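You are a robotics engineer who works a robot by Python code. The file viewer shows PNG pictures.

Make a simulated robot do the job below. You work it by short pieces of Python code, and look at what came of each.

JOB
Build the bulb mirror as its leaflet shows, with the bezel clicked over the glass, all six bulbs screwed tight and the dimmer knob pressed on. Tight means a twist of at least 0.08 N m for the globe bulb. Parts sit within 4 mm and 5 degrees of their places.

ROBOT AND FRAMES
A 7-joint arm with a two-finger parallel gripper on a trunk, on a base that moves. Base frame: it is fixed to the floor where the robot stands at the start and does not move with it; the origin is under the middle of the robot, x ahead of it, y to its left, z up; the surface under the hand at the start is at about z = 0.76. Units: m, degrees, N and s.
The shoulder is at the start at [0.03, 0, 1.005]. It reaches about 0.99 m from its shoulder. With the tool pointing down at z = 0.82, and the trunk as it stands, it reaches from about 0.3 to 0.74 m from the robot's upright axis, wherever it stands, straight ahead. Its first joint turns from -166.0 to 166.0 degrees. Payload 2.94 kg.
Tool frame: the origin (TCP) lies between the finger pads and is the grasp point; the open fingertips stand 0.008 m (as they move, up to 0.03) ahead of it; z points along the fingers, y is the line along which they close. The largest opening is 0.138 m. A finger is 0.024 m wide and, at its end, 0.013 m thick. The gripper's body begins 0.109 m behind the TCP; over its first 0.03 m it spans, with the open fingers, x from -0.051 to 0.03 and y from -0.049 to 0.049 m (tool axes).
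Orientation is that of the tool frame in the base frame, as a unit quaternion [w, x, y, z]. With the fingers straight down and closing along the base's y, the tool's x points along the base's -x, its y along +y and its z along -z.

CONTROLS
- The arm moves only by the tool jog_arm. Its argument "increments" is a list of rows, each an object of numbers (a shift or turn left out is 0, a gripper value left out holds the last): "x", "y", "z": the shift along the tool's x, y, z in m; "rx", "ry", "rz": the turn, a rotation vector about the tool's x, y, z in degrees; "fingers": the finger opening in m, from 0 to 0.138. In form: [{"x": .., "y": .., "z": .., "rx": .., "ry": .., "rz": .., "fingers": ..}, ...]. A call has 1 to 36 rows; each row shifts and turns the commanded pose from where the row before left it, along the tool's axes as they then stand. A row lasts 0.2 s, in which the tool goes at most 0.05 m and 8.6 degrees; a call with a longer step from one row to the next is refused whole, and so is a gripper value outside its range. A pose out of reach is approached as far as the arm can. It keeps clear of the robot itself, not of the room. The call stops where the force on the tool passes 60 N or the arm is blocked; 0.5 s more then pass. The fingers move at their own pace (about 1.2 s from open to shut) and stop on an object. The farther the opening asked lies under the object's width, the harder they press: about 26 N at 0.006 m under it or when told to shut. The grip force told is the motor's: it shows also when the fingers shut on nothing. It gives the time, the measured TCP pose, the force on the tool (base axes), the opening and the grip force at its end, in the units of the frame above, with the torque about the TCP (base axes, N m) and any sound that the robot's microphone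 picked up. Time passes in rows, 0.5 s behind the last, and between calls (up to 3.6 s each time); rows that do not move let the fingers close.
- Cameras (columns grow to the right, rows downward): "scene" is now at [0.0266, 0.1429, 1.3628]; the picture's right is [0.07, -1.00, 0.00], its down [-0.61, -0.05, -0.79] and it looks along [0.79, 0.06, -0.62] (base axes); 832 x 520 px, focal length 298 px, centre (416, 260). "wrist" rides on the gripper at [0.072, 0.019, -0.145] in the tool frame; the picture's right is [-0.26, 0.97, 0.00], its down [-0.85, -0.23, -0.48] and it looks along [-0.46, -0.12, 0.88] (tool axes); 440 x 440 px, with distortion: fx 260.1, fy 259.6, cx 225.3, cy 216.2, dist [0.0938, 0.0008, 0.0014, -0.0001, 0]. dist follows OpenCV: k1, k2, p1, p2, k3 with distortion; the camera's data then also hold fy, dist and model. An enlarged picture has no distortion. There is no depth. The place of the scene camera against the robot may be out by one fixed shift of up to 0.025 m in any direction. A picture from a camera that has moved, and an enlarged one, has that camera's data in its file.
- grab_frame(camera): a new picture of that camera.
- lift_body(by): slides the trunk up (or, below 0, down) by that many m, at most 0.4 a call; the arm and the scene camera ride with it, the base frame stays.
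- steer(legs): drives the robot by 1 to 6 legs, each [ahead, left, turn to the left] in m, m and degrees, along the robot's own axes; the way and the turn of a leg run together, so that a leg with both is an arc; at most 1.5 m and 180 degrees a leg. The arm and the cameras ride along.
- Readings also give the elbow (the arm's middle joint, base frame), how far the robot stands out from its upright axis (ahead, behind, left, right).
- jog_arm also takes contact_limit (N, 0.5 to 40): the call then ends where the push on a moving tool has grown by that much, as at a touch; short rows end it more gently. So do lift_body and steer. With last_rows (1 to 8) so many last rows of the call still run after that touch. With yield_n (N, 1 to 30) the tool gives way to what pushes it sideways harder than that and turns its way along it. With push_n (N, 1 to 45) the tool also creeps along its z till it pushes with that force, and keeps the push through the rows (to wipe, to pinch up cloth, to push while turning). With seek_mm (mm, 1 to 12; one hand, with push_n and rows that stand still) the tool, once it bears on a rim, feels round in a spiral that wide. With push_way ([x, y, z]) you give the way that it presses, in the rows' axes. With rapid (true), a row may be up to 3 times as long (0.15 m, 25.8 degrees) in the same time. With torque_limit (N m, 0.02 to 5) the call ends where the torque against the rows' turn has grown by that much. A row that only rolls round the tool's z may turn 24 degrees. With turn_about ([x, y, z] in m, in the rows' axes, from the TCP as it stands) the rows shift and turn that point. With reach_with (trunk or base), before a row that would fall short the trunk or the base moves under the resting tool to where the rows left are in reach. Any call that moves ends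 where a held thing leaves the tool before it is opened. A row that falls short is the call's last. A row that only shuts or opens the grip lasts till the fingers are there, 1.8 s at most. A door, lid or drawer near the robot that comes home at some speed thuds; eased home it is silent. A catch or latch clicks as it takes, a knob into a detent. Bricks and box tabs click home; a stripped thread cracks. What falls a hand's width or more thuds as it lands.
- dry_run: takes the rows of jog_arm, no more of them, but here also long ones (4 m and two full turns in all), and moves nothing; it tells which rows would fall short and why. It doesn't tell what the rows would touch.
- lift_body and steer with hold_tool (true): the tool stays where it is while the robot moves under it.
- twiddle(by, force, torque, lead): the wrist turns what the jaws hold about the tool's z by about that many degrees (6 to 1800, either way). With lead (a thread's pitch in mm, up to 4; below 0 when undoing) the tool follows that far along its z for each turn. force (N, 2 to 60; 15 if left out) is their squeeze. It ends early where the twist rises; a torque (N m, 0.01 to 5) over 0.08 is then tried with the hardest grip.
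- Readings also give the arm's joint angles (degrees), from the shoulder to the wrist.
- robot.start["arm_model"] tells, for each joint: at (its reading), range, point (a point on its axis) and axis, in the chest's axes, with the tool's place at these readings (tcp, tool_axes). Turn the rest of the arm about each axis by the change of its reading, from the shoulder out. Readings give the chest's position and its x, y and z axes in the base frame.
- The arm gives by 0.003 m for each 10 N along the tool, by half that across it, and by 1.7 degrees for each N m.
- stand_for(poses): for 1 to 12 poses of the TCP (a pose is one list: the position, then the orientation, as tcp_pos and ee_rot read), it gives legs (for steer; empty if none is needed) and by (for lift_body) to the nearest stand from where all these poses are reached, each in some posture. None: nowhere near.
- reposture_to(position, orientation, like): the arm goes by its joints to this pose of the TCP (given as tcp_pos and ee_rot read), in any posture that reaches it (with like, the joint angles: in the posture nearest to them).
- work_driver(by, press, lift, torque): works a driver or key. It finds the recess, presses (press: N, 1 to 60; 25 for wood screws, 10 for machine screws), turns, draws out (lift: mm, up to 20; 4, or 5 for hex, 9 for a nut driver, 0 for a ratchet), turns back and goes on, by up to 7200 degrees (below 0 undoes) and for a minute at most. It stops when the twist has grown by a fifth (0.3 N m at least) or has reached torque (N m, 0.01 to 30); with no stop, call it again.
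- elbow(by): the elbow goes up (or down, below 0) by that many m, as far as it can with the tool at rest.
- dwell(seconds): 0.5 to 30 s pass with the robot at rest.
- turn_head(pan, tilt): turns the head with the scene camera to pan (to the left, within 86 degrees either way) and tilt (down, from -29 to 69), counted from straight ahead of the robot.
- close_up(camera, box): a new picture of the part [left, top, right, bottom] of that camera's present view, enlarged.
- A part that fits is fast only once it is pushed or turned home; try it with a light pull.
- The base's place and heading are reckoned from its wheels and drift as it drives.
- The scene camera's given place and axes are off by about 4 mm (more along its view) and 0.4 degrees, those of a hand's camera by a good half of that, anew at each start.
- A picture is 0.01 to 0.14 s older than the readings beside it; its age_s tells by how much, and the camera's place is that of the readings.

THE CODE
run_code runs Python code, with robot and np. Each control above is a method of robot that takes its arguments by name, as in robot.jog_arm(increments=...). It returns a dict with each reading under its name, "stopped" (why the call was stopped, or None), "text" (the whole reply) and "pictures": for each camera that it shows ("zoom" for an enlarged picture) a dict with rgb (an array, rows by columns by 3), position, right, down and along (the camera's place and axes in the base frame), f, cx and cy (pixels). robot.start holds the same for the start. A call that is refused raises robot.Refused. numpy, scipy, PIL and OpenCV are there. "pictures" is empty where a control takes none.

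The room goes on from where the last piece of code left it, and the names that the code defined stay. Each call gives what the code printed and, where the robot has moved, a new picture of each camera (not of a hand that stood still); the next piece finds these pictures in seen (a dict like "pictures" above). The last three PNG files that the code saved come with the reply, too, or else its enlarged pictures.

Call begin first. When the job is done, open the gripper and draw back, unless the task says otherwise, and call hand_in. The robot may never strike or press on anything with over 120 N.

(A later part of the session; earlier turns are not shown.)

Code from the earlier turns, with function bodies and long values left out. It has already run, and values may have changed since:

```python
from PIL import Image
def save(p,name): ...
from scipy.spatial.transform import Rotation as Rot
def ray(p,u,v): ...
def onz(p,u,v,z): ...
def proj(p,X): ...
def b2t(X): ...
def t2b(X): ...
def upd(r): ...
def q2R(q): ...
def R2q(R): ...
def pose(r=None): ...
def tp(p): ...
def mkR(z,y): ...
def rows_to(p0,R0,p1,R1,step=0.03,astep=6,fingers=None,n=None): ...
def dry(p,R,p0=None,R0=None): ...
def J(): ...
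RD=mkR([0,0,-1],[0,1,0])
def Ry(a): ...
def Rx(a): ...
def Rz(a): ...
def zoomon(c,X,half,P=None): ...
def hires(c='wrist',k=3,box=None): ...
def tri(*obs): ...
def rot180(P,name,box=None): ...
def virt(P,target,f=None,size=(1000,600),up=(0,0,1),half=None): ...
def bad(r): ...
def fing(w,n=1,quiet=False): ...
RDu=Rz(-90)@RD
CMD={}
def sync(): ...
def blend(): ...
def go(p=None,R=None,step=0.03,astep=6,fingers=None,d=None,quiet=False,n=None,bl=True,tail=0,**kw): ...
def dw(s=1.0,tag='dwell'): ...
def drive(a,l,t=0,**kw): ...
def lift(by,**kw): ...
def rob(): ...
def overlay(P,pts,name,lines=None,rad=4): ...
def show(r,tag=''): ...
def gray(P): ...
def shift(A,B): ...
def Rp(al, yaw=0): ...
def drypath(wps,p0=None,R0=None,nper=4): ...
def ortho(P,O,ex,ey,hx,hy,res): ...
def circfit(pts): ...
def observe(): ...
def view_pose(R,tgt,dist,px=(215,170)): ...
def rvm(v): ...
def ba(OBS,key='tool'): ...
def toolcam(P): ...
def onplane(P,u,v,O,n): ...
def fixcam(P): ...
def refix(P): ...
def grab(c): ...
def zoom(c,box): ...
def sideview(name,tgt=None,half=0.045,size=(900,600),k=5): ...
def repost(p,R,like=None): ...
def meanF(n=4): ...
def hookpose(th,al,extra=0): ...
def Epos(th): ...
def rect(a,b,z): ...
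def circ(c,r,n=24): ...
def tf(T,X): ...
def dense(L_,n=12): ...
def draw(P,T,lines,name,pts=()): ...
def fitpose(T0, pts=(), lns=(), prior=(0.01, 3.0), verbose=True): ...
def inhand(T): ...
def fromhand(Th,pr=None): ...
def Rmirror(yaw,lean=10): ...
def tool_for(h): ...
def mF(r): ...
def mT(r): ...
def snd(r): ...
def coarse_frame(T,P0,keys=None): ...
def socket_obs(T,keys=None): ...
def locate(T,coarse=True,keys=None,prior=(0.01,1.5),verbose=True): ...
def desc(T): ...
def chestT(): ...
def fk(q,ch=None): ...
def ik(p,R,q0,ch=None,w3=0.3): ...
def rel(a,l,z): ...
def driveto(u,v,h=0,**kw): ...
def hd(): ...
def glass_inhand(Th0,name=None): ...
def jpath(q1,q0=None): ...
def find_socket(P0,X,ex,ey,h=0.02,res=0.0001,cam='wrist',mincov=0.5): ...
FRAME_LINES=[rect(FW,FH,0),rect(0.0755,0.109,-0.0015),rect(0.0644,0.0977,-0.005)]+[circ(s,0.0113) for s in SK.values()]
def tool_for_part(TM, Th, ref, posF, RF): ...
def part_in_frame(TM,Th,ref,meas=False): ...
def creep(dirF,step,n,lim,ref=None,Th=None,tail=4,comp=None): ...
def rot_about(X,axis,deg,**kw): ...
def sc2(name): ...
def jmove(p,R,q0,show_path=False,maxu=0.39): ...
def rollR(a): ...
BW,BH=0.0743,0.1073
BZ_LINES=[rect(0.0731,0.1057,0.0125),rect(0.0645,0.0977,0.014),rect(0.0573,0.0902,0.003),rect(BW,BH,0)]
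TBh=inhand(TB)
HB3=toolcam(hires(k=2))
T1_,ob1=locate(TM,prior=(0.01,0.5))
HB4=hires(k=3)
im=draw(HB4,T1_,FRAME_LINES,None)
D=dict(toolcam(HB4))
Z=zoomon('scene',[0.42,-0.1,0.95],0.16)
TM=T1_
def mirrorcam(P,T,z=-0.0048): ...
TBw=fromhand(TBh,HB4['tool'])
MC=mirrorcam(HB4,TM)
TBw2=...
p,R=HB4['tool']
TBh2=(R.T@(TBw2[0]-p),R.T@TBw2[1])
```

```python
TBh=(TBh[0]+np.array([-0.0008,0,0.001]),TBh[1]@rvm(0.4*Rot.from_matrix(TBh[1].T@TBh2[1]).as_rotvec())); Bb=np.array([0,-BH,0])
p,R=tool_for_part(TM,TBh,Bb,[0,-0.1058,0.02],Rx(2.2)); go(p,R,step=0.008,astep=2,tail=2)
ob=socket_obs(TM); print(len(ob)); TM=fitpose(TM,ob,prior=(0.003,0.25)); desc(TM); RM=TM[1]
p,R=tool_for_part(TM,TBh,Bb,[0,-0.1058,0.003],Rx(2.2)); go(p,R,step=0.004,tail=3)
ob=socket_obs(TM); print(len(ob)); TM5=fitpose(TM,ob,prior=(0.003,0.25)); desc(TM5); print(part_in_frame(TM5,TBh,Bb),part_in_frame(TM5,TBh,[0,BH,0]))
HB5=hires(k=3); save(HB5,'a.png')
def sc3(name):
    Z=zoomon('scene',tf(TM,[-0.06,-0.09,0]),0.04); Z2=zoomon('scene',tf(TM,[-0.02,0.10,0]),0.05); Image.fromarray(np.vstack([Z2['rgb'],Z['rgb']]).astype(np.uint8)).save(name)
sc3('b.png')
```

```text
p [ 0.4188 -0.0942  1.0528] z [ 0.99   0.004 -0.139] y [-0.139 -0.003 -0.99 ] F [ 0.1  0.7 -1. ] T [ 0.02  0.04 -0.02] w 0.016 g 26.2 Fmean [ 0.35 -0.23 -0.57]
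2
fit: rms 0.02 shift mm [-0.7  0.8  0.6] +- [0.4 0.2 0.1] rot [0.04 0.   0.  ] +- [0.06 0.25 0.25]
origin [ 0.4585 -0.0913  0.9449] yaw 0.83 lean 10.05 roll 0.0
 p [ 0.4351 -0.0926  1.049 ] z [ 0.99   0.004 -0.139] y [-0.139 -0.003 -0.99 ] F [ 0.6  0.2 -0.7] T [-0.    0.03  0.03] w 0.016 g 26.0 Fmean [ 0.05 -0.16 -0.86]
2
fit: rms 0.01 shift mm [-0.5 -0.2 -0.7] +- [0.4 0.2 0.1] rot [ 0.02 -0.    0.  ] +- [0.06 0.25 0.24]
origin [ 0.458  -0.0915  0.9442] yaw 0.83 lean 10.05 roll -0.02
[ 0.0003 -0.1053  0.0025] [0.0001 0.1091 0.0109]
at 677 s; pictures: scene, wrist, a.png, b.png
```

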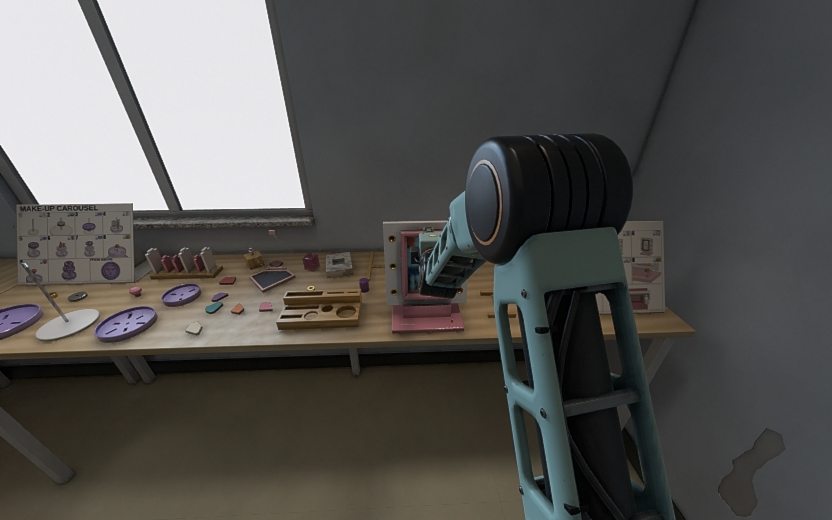

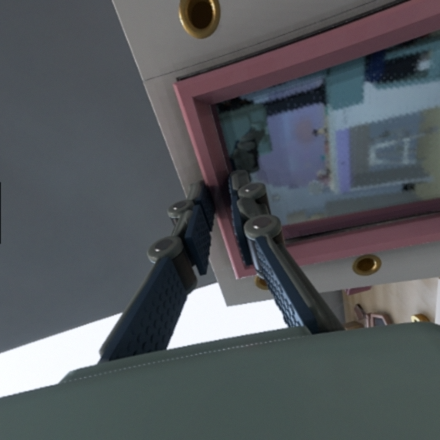

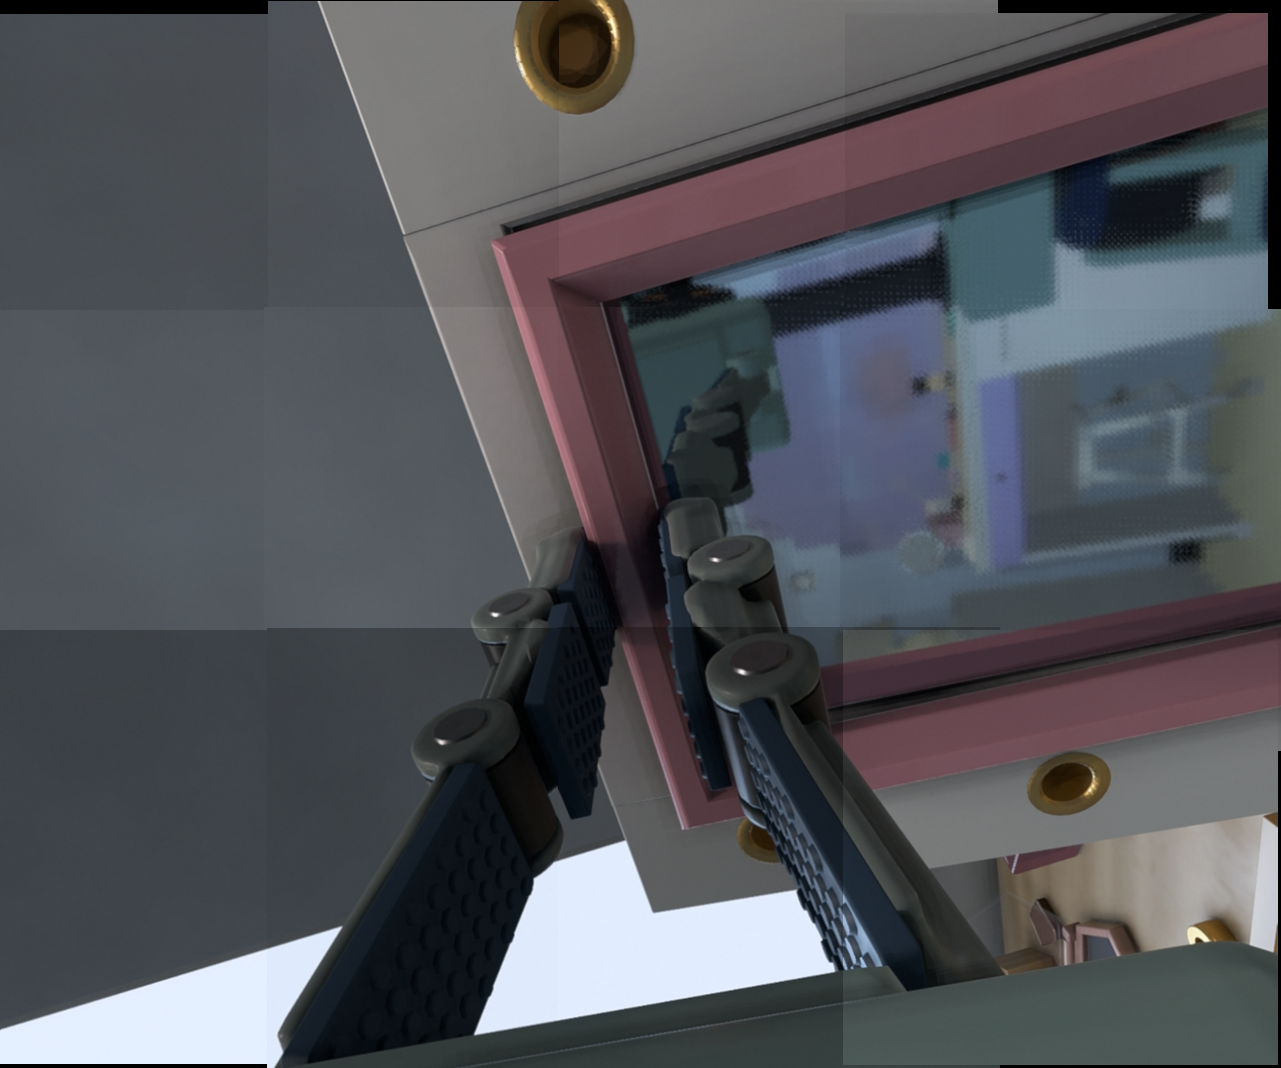

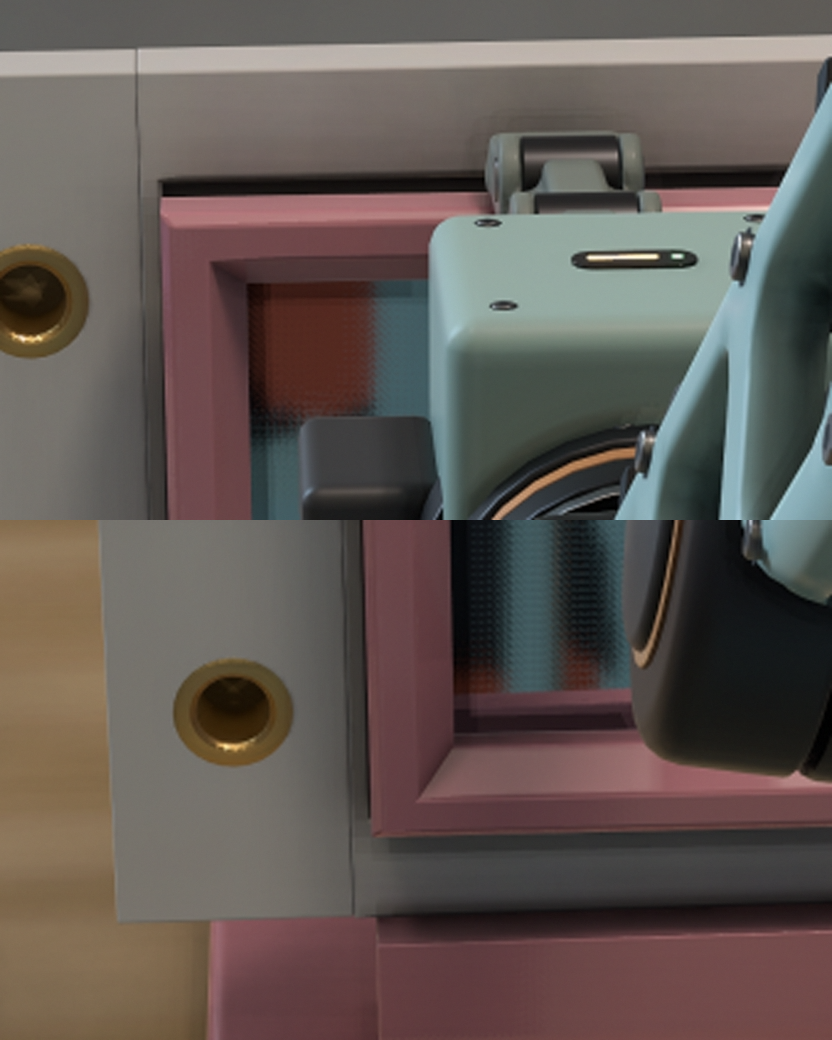

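```python
TM=(0.5*(TM[0]+TM5[0]),TM5[1]); RM=TM[1]; W0F=np.array([0,0,-0.62])
def avgT(n=3):
    Fs=[];Ts=[]
    for i in range(n):
        r=upd(robot.jog_arm(increments=[{},{}])); Fs.append(mF(r)); Ts.append(mT(r))
    return np.mean(Fs,0),np.mean(Ts,0)
F0,T0=avgT(4); print(F0,T0@RM)
for i in range(10):
    r=go(CMD['p']-RM[:,2]*0.001,step=0.0005,tail=2,bl=False,quiet=True); F,T=avgT(2); T=(T*2+mT(r))/3
    print((part_in_frame(TM,TBh,Bb)*1000).round(1),((F-W0F)@RM).round(1),((T-T0)@RM).round(2),snd(r))
    if ((T-T0)@RM)[0]<-0.07: break
sc3('b.png')
```

```text
[ 0.0716  0.0111 -0.6175] [0.0086 0.0051 0.0143]
[   0.4 -105.7    1.7] [ 0.1  0.2 -0. ] [-0.   -0.   -0.01] []
[   0.4 -105.7    0.7] [-0.2  0.3  0. ] [-0.01 -0.01 -0.02] []
[   0.4 -105.7   -0.3] [-0.2  0.3  0.2] [-0.04 -0.02  0.02] []
[   0.4 -105.7   -1.3] [-0.2  0.1  0.1] [-0.02 -0.01 -0.01] []
[   0.4 -105.7   -2.3] [ 0.2  0.1 -0.1] [-0.04 -0.01 -0.02] []
[   0.4 -105.7   -3.3] [ 0.  -0.2  0.5] [-0.14  0.03  0.  ] []
at 690 s; pictures: scene, wrist, b.png
```

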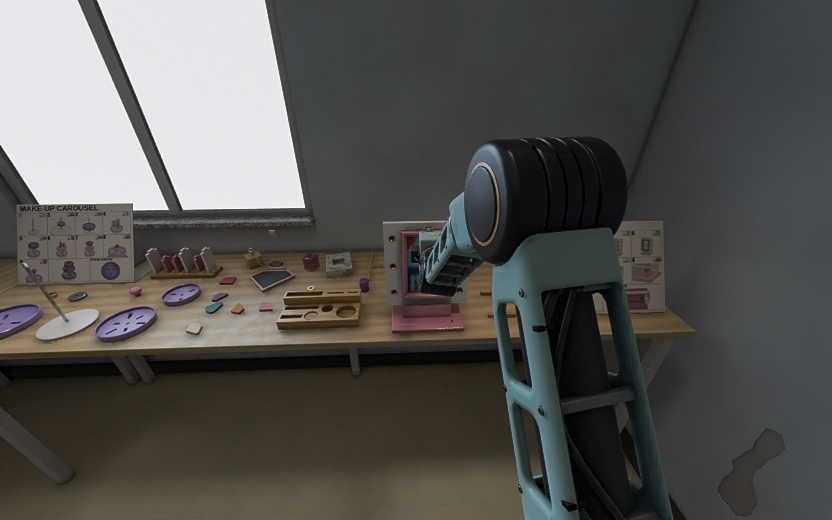

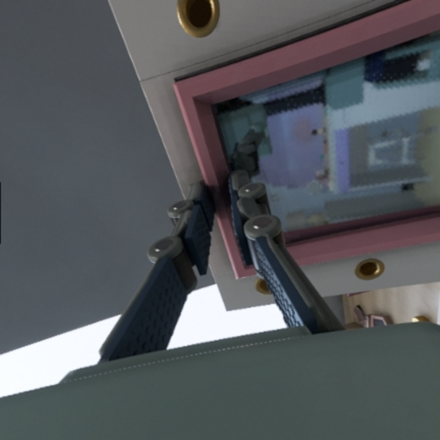

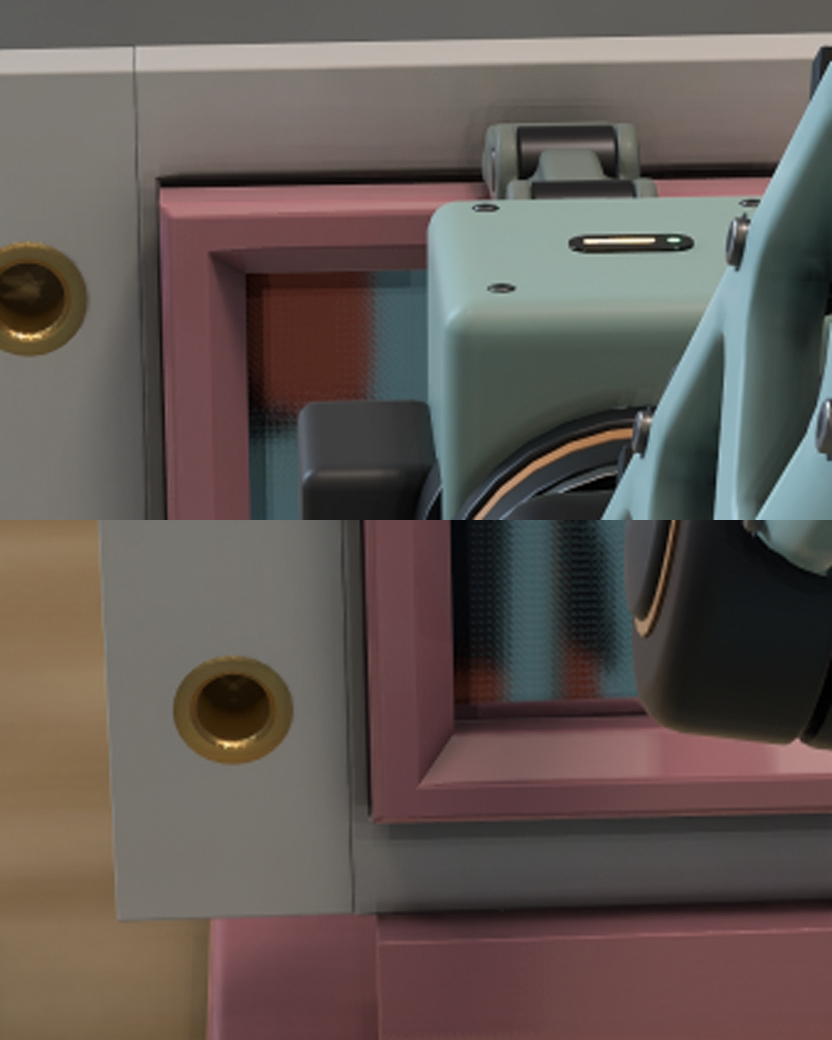

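```python
def probe(): 
    F,T=avgT(3); return (F-W0F)@RM,(T-T0)@RM
for i in range(7):
    go(CMD['p']-RM[:,1]*0.0006,n=1,tail=2,bl=False,quiet=True); F,T=probe()
    print((part_in_frame(TM,TBh,Bb)*1000).round(1),F.round(1),T.round(2))
    if F[1]>0.8: break
Bw=CMD['p']+CMD['R']@tf(TBh,Bb)
for i in range(9):
    r=rot_about(Bw,RM[:,0],-0.25,n=2,tail=2,bl=False,quiet=True); F,T=probe()
    print((part_in_frame(TM,TBh,[0,BH,0])*1000).round(1),F.round(1),T.round(2),snd(r))
    if F[2]>1.3: break
sc3('b.png')
```

```text
[   0.4 -106.3   -3.3] [ 0.1 -0.1  0.5] [-0.13  0.02 -0.01]
[   0.4 -106.9   -3.3] [0.2 0.3 0.4] [-0.12  0.03 -0.02]
[   0.4 -107.5   -3.3] [-0.2 -0.2  0.4] [-0.12  0.02 -0.  ]
[   0.4 -108.1   -3.3] [ 0.2 -0.2  0.5] [-0.09  0.02  0.  ]
[   0.4 -108.7   -3.3] [0.3 2.3 0.6] [-0.08  0.04 -0.02]
[  0.2 105.8   4.1] [0.1 1.  0.7] [-0.14  0.03 -0.  ] []
[  0.2 105.8   3.2] [0.1 0.5 0.4] [-0.12  0.01 -0.01] []
[  0.2 105.8   2.2] [0.6 3.  0.8] [-0.08 -0.01  0.11] []
[  0.2 105.9   1.3] [0.1 2.9 0.8] [-0.11  0.02 -0.01] []
[  0.2 105.9   0.4] [-0.1  0.8  0.5] [-0.11  0.02  0.02] []
[  0.2 105.9  -0.6] [-0.1  0.3  1. ] [-0.1   0.05  0.  ] []
[  0.2 105.9  -1.5] [-0.  -0.3  2.3] [ 0.03  0.01 -0.  ] []
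at 718 s; pictures: scene, wrist, b.png
```

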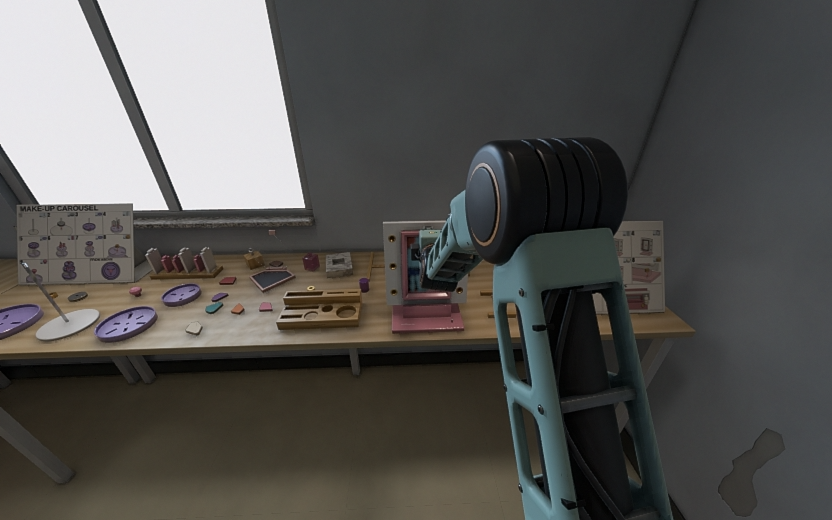

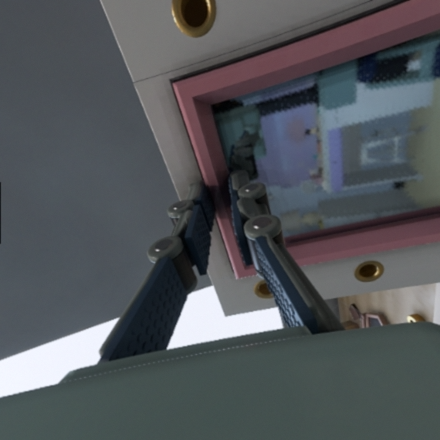

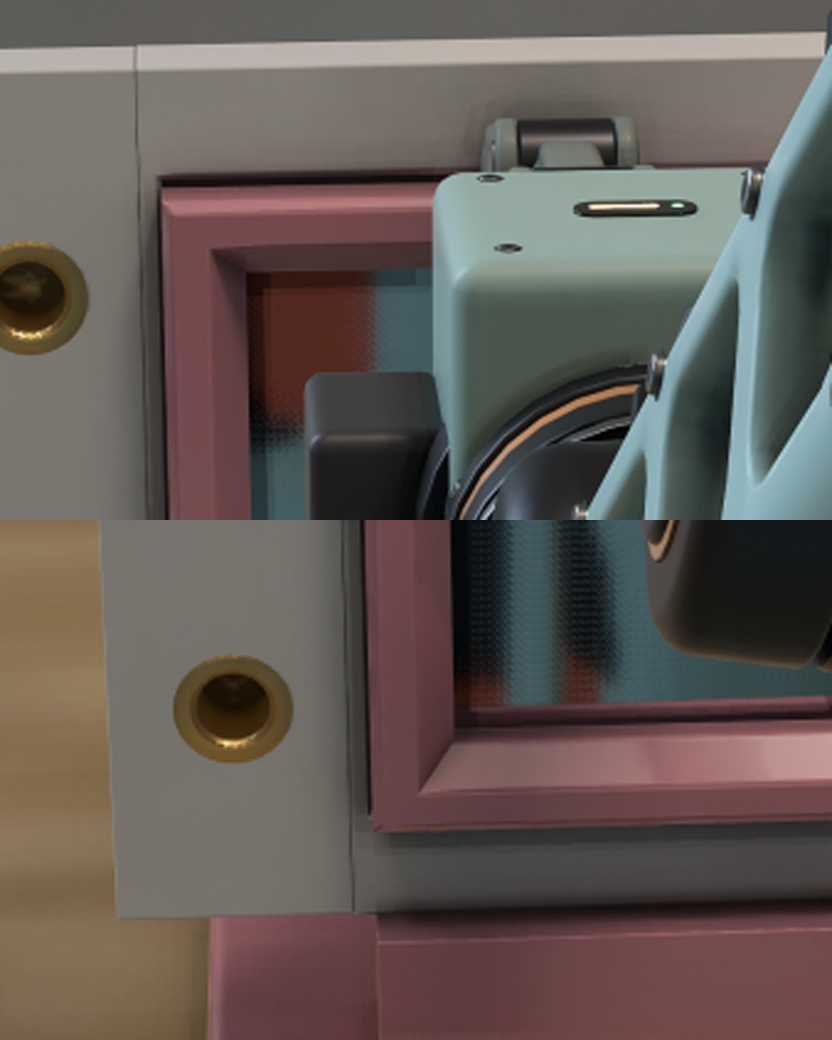

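```python
print(pose()); print(J()); print(desc(TM))
P=grab('scene'); save(P,'s.png')
P=grab('wrist'); save(P,'w.png')
```

```text
(array([ 0.4475, -0.0918,  1.0473]), array([[ 0.0126, -0.1726,  0.9849],
       [-0.9999, -0.0013,  0.0125],
       [-0.0009, -0.985 , -0.1727]]))
joints [-8.3, 30.2, -0.6, 106.6, 13.4, -37.6, -99.0] robot [-0.1481, -0.3303, 39.0] trunk [-0.252, 0.201] elbow [-0.0819 -0.1336  1.3276]
None
origin [ 0.4583 -0.0914  0.9446] yaw 0.83 lean 10.05 roll -0.02
None
at 718 s; pictures: s.png, w.png
```

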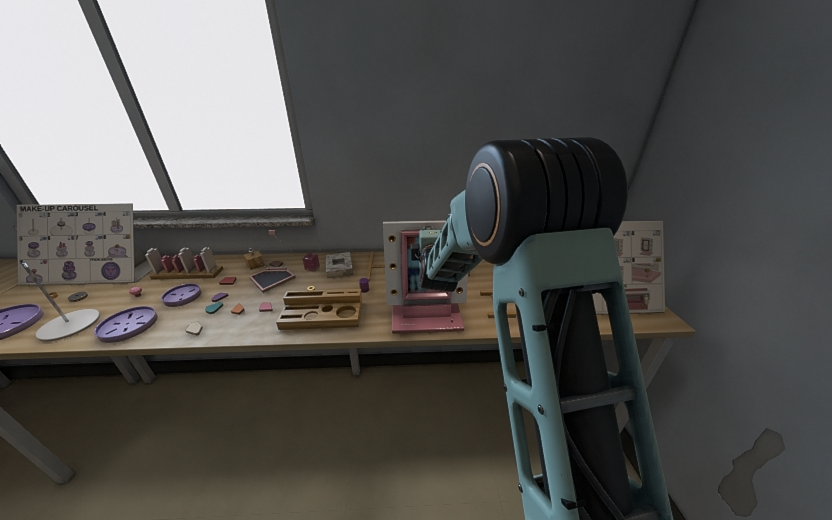

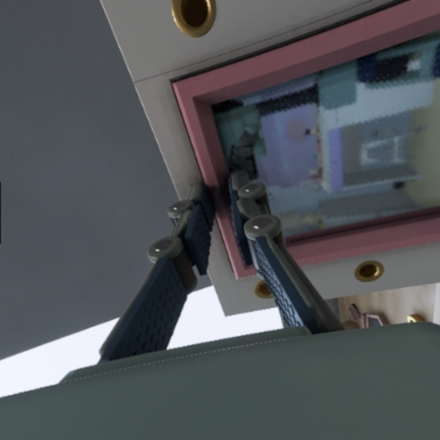

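```python
print(probe())
N=RM[:,2]
r=go(CMD['p']+N*0.001,step=0.0005,tail=3,bl=False); print(probe(), part_in_frame(TM,TBh,[0,0.1,0]) if 'TBh' in globals() else None)
r=fing(0.024,n=3); print(snd(r),probe())
r=fing(0.030,n=3); print(snd(r),probe())
P=grab('wrist'); save(P,'w0.png')
r=go(CMD['p']+N*0.012,step=0.003,tail=2); print(snd(r))
r=go(CMD['p']+N*0.05,step=0.015,tail=2); print(snd(r))
P=grab('wrist'); save(P,'w.png'); sc3('z.png')
```

```text
(array([ 0.0628, -0.2528,  2.2659]), array([-0.0143,  0.0223,  0.0032]))
 p [ 0.4475 -0.0918  1.0473] z [ 0.985  0.013 -0.173] y [-0.173 -0.001 -0.985] F [-1.9 -0.5 -0.5] T [-0.05 -0.01  0.02] w 0.016 g 26.2 Fmean [-2.27 -0.07 -0.51]
(array([-0.067 , -0.1347,  2.0008]), array([ 0.0065,  0.0034, -0.005 ])) [ 0.0002  0.0986 -0.0006]
 p [ 0.4472 -0.0918  1.0469] z [ 0.985  0.011 -0.172] y [-0.172 -0.002 -0.985] F [-2.5 -0.7 -0.8] T [ 0.02 -0.    0.03] w 0.024 g 0.1 Fmean [-2.62 -0.05 -0.3 ]
[] (array([-0.2012,  0.0126,  2.6016]), array([-0.008 ,  0.033 ,  0.0188]))
 p [ 0.4472 -0.0918  1.0467] z [ 0.985  0.008 -0.17 ] y [-0.17  -0.001 -0.986] F [-2.5  0.7 -0.7] T [-0.01 -0.02  0.05] w 0.0299 g 0.0 Fmean [-2.36  0.14 -0.56]
[] (array([ 0.1332, -0.3056,  2.5639]), array([ 0.0278,  0.0002, -0.0056]))
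 p [ 0.4354 -0.0913  1.0496] z [ 0.985  0.008 -0.171] y [-0.171 -0.002 -0.985] F [-0.1 -0.9  0. ] T [0.   0.02 0.02] w 0.0299 g 0.0 Fmean [-0.23  0.1  -0.39]
[]
 p [ 0.3862 -0.0925  1.0571] z [ 0.985  0.006 -0.17 ] y [-0.17   0.001 -0.985] F [ 0.4 -0.4  0.1] T [ 0.05 -0.02  0.02] w 0.0299 g 0.1 Fmean [-0.31 -0.33 -0.48]
[]
at 730 s; pictures: scene, wrist, w0.png, w.png, z.png
```

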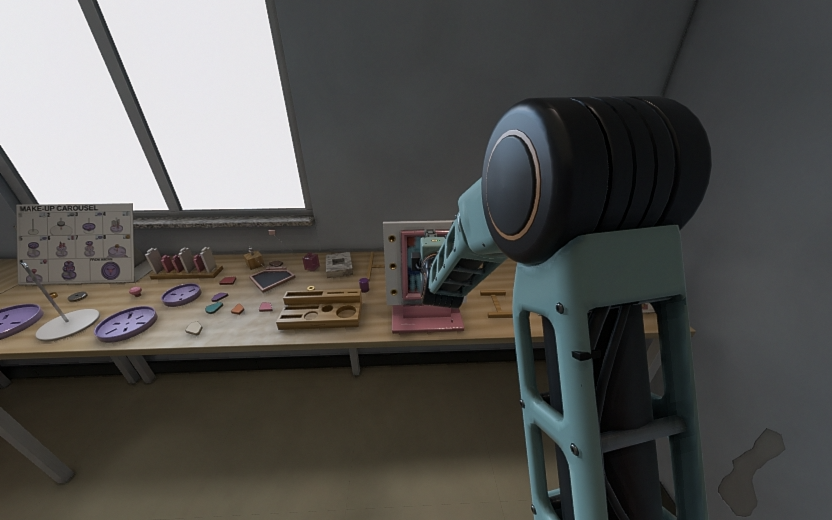

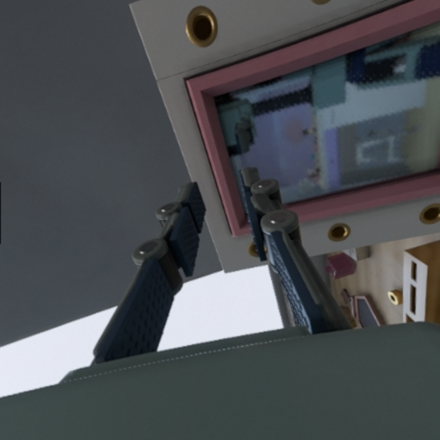

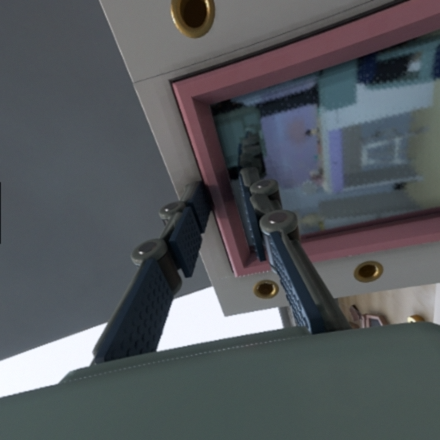

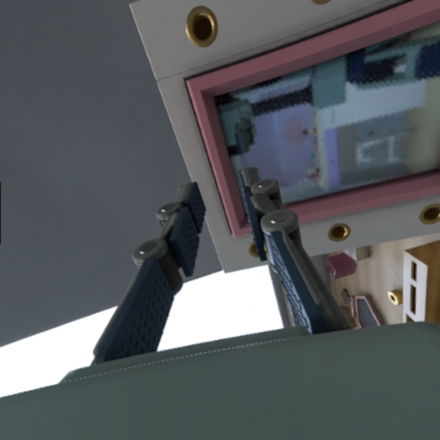

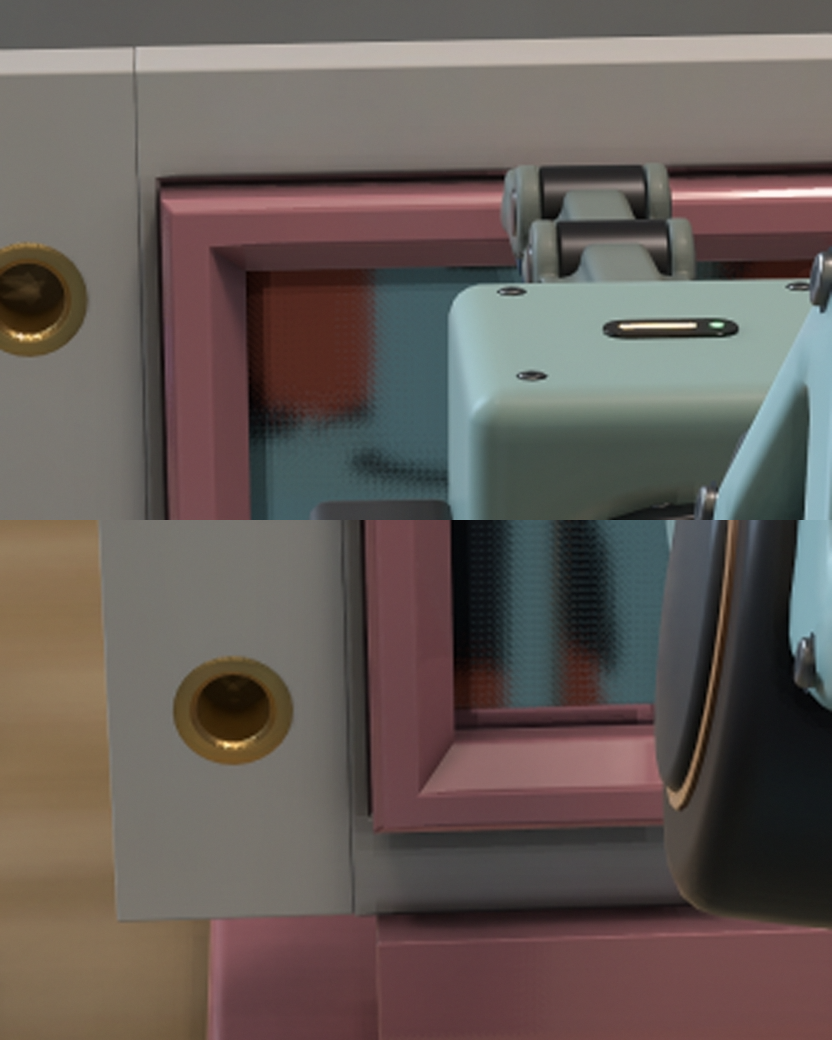

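```python
r=go(CMD['p']+N*0.04-RM[:,1]*0.06+RM[:,0]*0.0,step=0.02,tail=2); J()
P=grab('wrist'); save(P,'w.png')
Z=hires('wrist',3); print(Z['rgb'].shape)
print(BZ_LINES)
```

```text
p [ 0.3354 -0.0938  1.0043] z [ 0.985  0.006 -0.171] y [-0.171 -0.003 -0.985] F [-0.5 -1.1  0.7] T [-0.02  0.02  0.  ] w 0.0299 g 0.1 Fmean [-0.01  0.25 -0.28]
joints [-9.0, 23.7, 1.8, 129.3, 14.1, -54.0, -97.1] robot [-0.1481, -0.3303, 39.0] trunk [-0.252, 0.201] elbow [-0.1179 -0.1379  1.3482]
(1068, 1281, 3)
[[[-0.0731, -0.1057, 0.0125], [0.0731, -0.1057, 0.0125], [0.0731, 0.1057, 0.0125], [-0.0731, 0.1057, 0.0125]], [[-0.0645, -0.0977, 0.014], [0.0645, -0.0977, 0.014], [0.0645, 0.0977, 0.014], [-0.0645, 0.0977, 0.014]], [[-0.0573, -0.0902, 0.003], [0.0573, -0.0902, 0.003], [0.0573, 0.0902, 0.003], [-0.0573, 0.0902, 0.003]], [[-0.0743, -0.1073, 0], [0.0743, -0.1073, 0], [0.0743, 0.1073, 0], [-0.0743, 0.1073, 0]]]
at 732 s; pictures: scene, wrist, w.png
```

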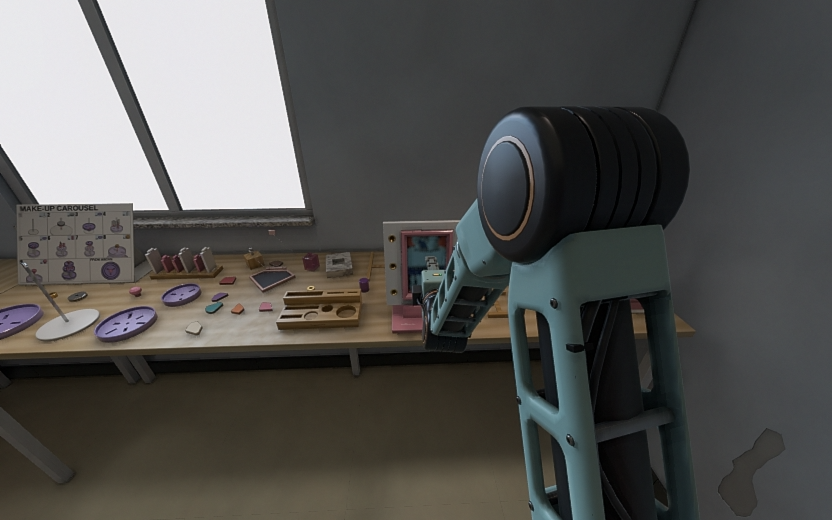

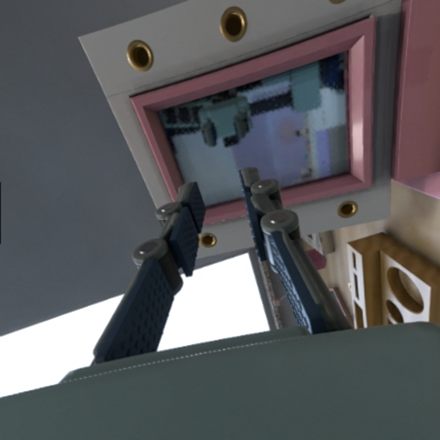

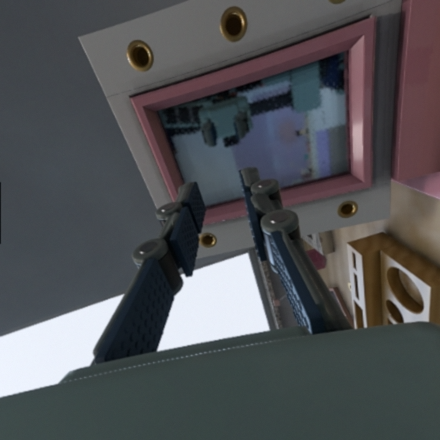

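```python
TM2,ob=locate(TM,coarse=False); desc(TM2)
Image.fromarray(Z['rgb']).save('h0.png')
TB=(tf(TM2,[0,-0.001,-0.004]).reshape(3),TM2[1])
draw(Z,TB,BZ_LINES,'h1.png')
O=ortho(Z,TM2[0],TM2[1][:,0],-TM2[1][:,1],0.135,0.14,0.00025); Image.fromarray(O).save('o.png')
```

```text
4 sockets
fit: rms 0.56 shift mm [ 1.7 -0.2  0.5] +- [0.3 0.1 0.1] rot [0.02 0.02 0.12] +- [0.06 0.19 0.25]
origin [ 0.4599 -0.0916  0.9451] yaw 0.96 lean 10.07 roll -0.04
at 732 s; pictures: h0.png, h1.png, o.png
```

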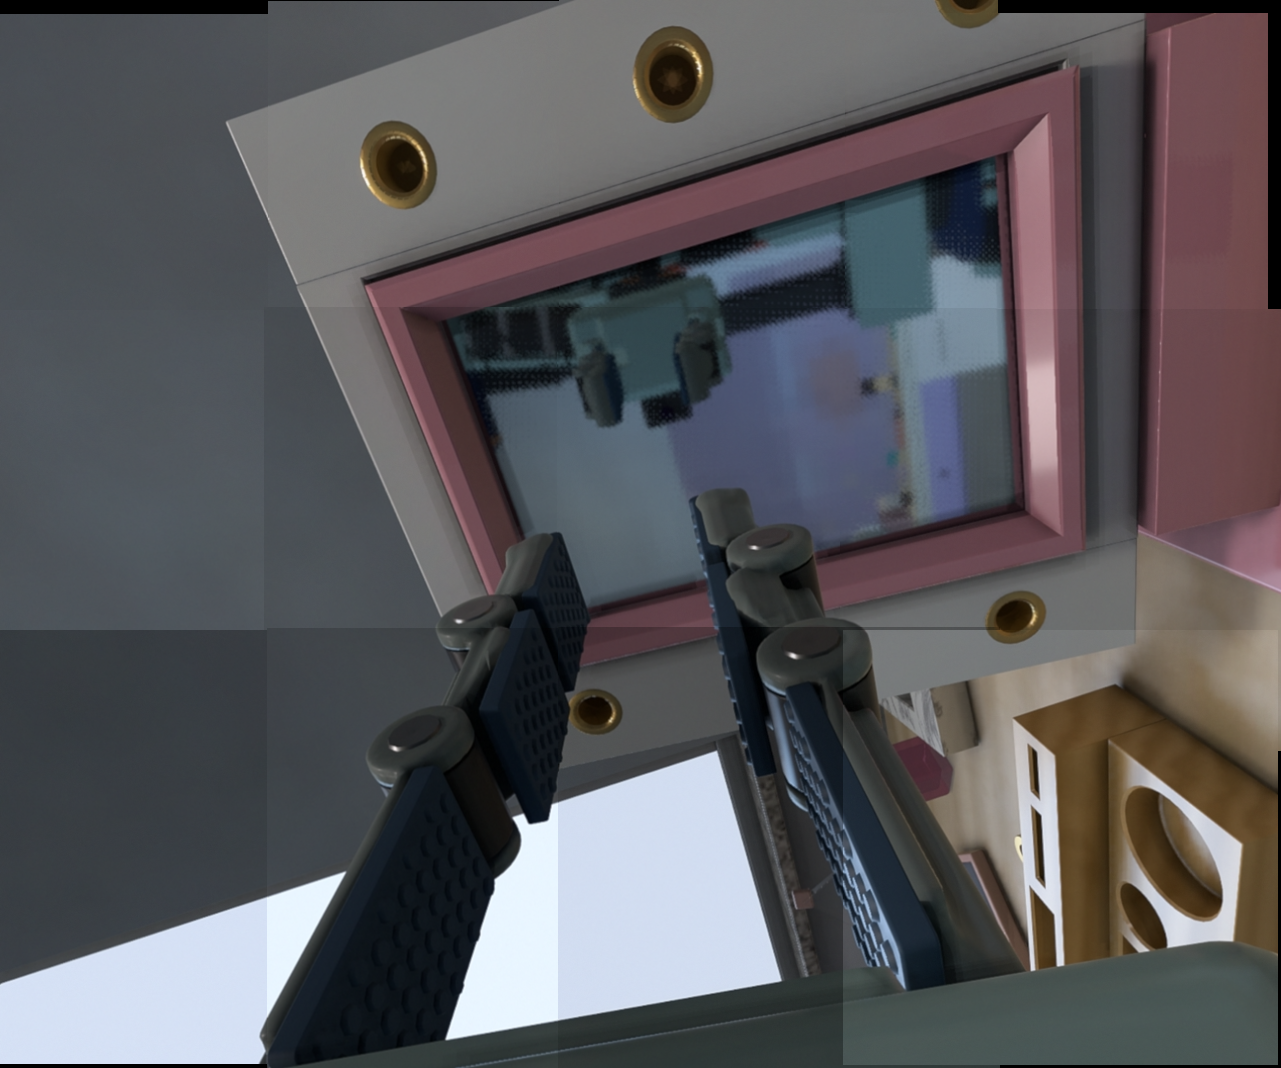

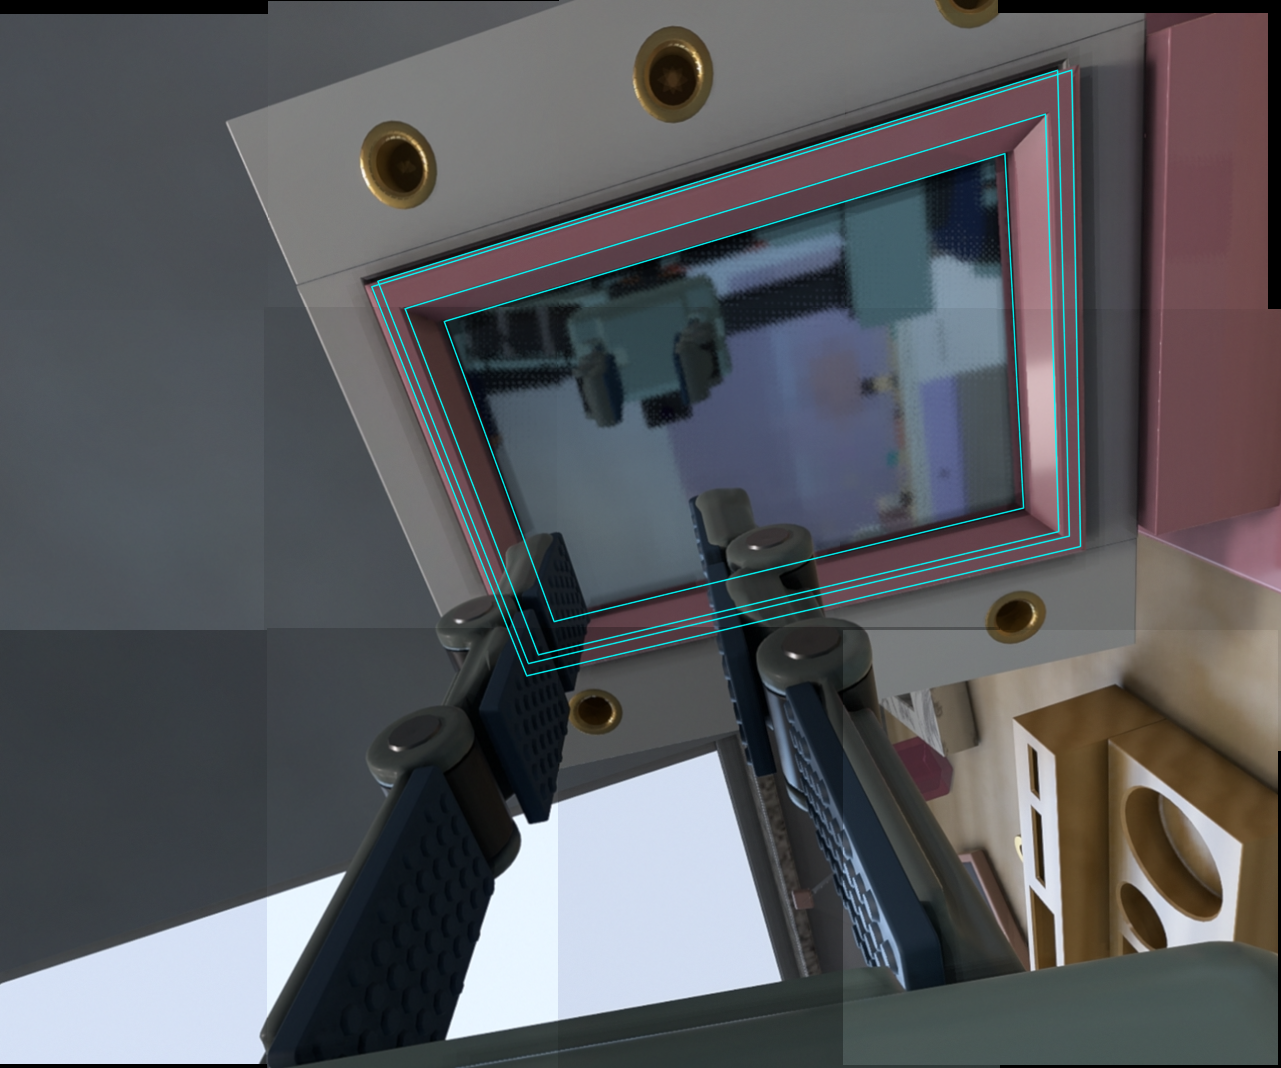

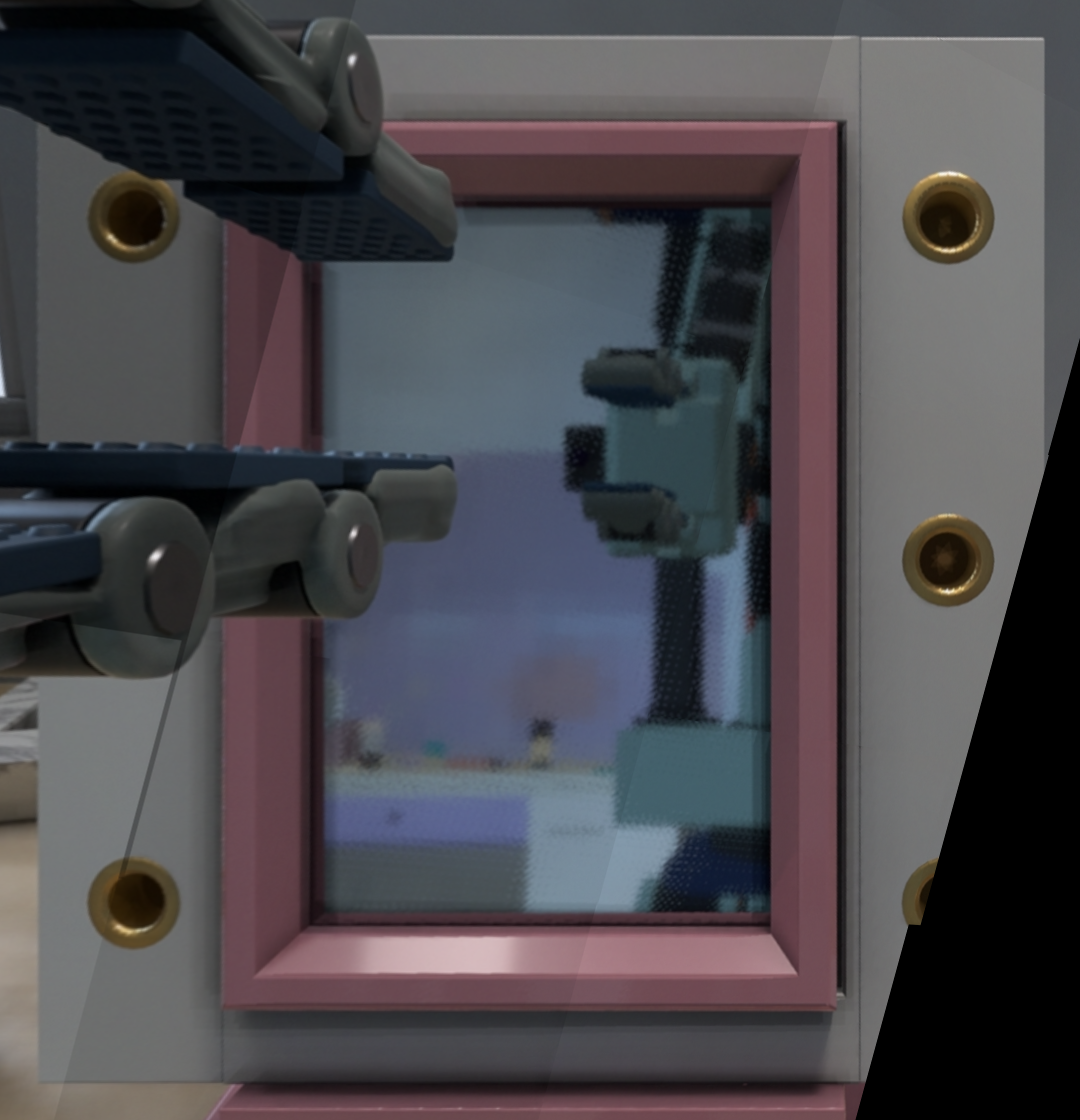

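```python
TM=TM2; RM=TM[1]; N=RM[:,2]
Rf=mkR(-N,-RM[:,0]); print(Rf.round(3))
r=go(tf(TM,[0,0.0,0.11]).reshape(3),Rf,fingers=0.124,tail=3); J()
P=grab('wrist'); save(P,'w.png')
```

```text
[[-0.175 -0.017  0.984]
 [-0.002  1.     0.016]
 [-0.985  0.001 -0.175]]
 p [ 0.352  -0.0928  0.9645] z [ 0.984  0.012 -0.175] y [-0.011  1.     0.007] F [-0.1  0.1 -0.2] T [ 0.01  0.   -0.03] w 0.1237 g 0.1 Fmean [-0.06  0.26  0.13]
joints [10.1, 33.3, 22.7, 126.3, 13.1, -60.2, -16.9] robot [-0.1481, -0.3303, 39.0] trunk [-0.252, 0.201] elbow [-0.0668 -0.1903  1.3132]
at 735 s; pictures: scene, wrist, w.png
```

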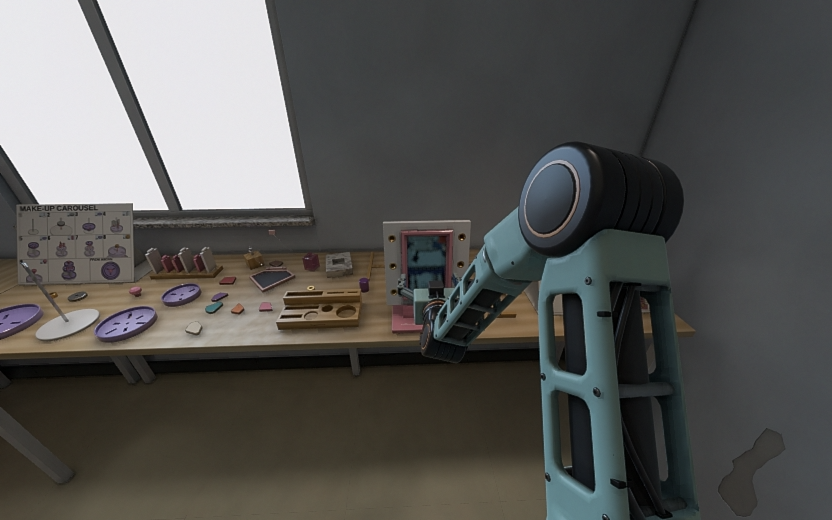

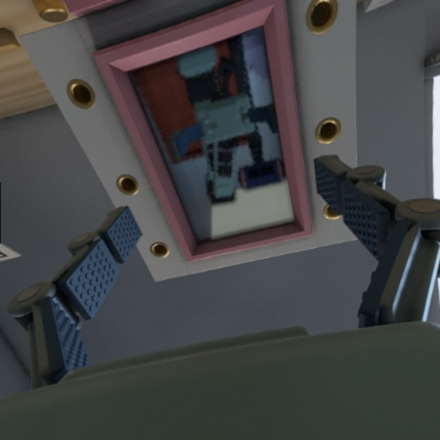

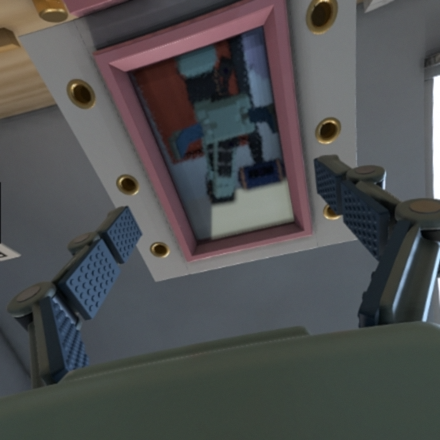

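```python
TM3,ob=locate(TM,coarse=False); desc(TM3)
r=go(tf(TM3,[0,-0.005,0.06]).reshape(3),Rf,tail=2); J()
TM4,ob=locate(TM3,coarse=False); desc(TM4)
r=go(tf(TM3,[0,-0.005,0.036]).reshape(3),Rf,step=0.008,tail=4); J()
W0F,T0=avgT(6); print(W0F,T0)
Z=hires('wrist',2); Image.fromarray(Z['rgb']).save('h0.png')
```

```text
5 sockets
fit: rms 0.54 shift mm [-0.4 -0.1  0.2] +- [0.2 0.2 0.1] rot [-0.12 -0.1   0.09] +- [0.04 0.17 0.22]
origin [ 0.4596 -0.0918  0.9453] yaw 1.02 lean 9.98 roll 0.09
 p [ 0.4    -0.0941  0.9505] z [ 0.984  0.014 -0.175] y [-0.013  1.     0.006] F [ 0.2 -0.3  1.4] T [ 0.   -0.03 -0.01] w 0.1237 g 0.0 Fmean [0.39 0.   0.04]
joints [9.2, 39.3, 21.2, 117.0, 11.7, -56.8, -18.1] robot [-0.1481, -0.3303, 39.0] trunk [-0.252, 0.201] elbow [-0.0391 -0.1932  1.2903]
6 sockets
fit: rms 0.67 shift mm [-0.3 -0.3  0.8] +- [0.1 0.1 0.1] rot [0.08 0.   0.11] +- [0.03 0.09 0.11]
origin [ 0.4593 -0.0921  0.946 ] yaw 1.15 lean 9.98 roll 0.01
 p [ 0.423  -0.0922  0.9463] z [ 0.984  0.014 -0.175] y [-0.013  1.     0.006] F [0.3 0.1 0.4] T [-0.03 -0.    0.04] w 0.1237 g 0.1 Fmean [0.09 0.   0.22]
joints [8.6, 41.8, 20.6, 112.0, 11.6, -54.3, -18.8] robot [-0.1481, -0.3303, 39.0] trunk [-0.252, 0.201] elbow [-0.0297 -0.1898  1.2782]
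[-0.1569 -0.018   0.0833] [0.0032 0.0123 0.0067]
at 741 s; pictures: scene, wrist, h0.png
```

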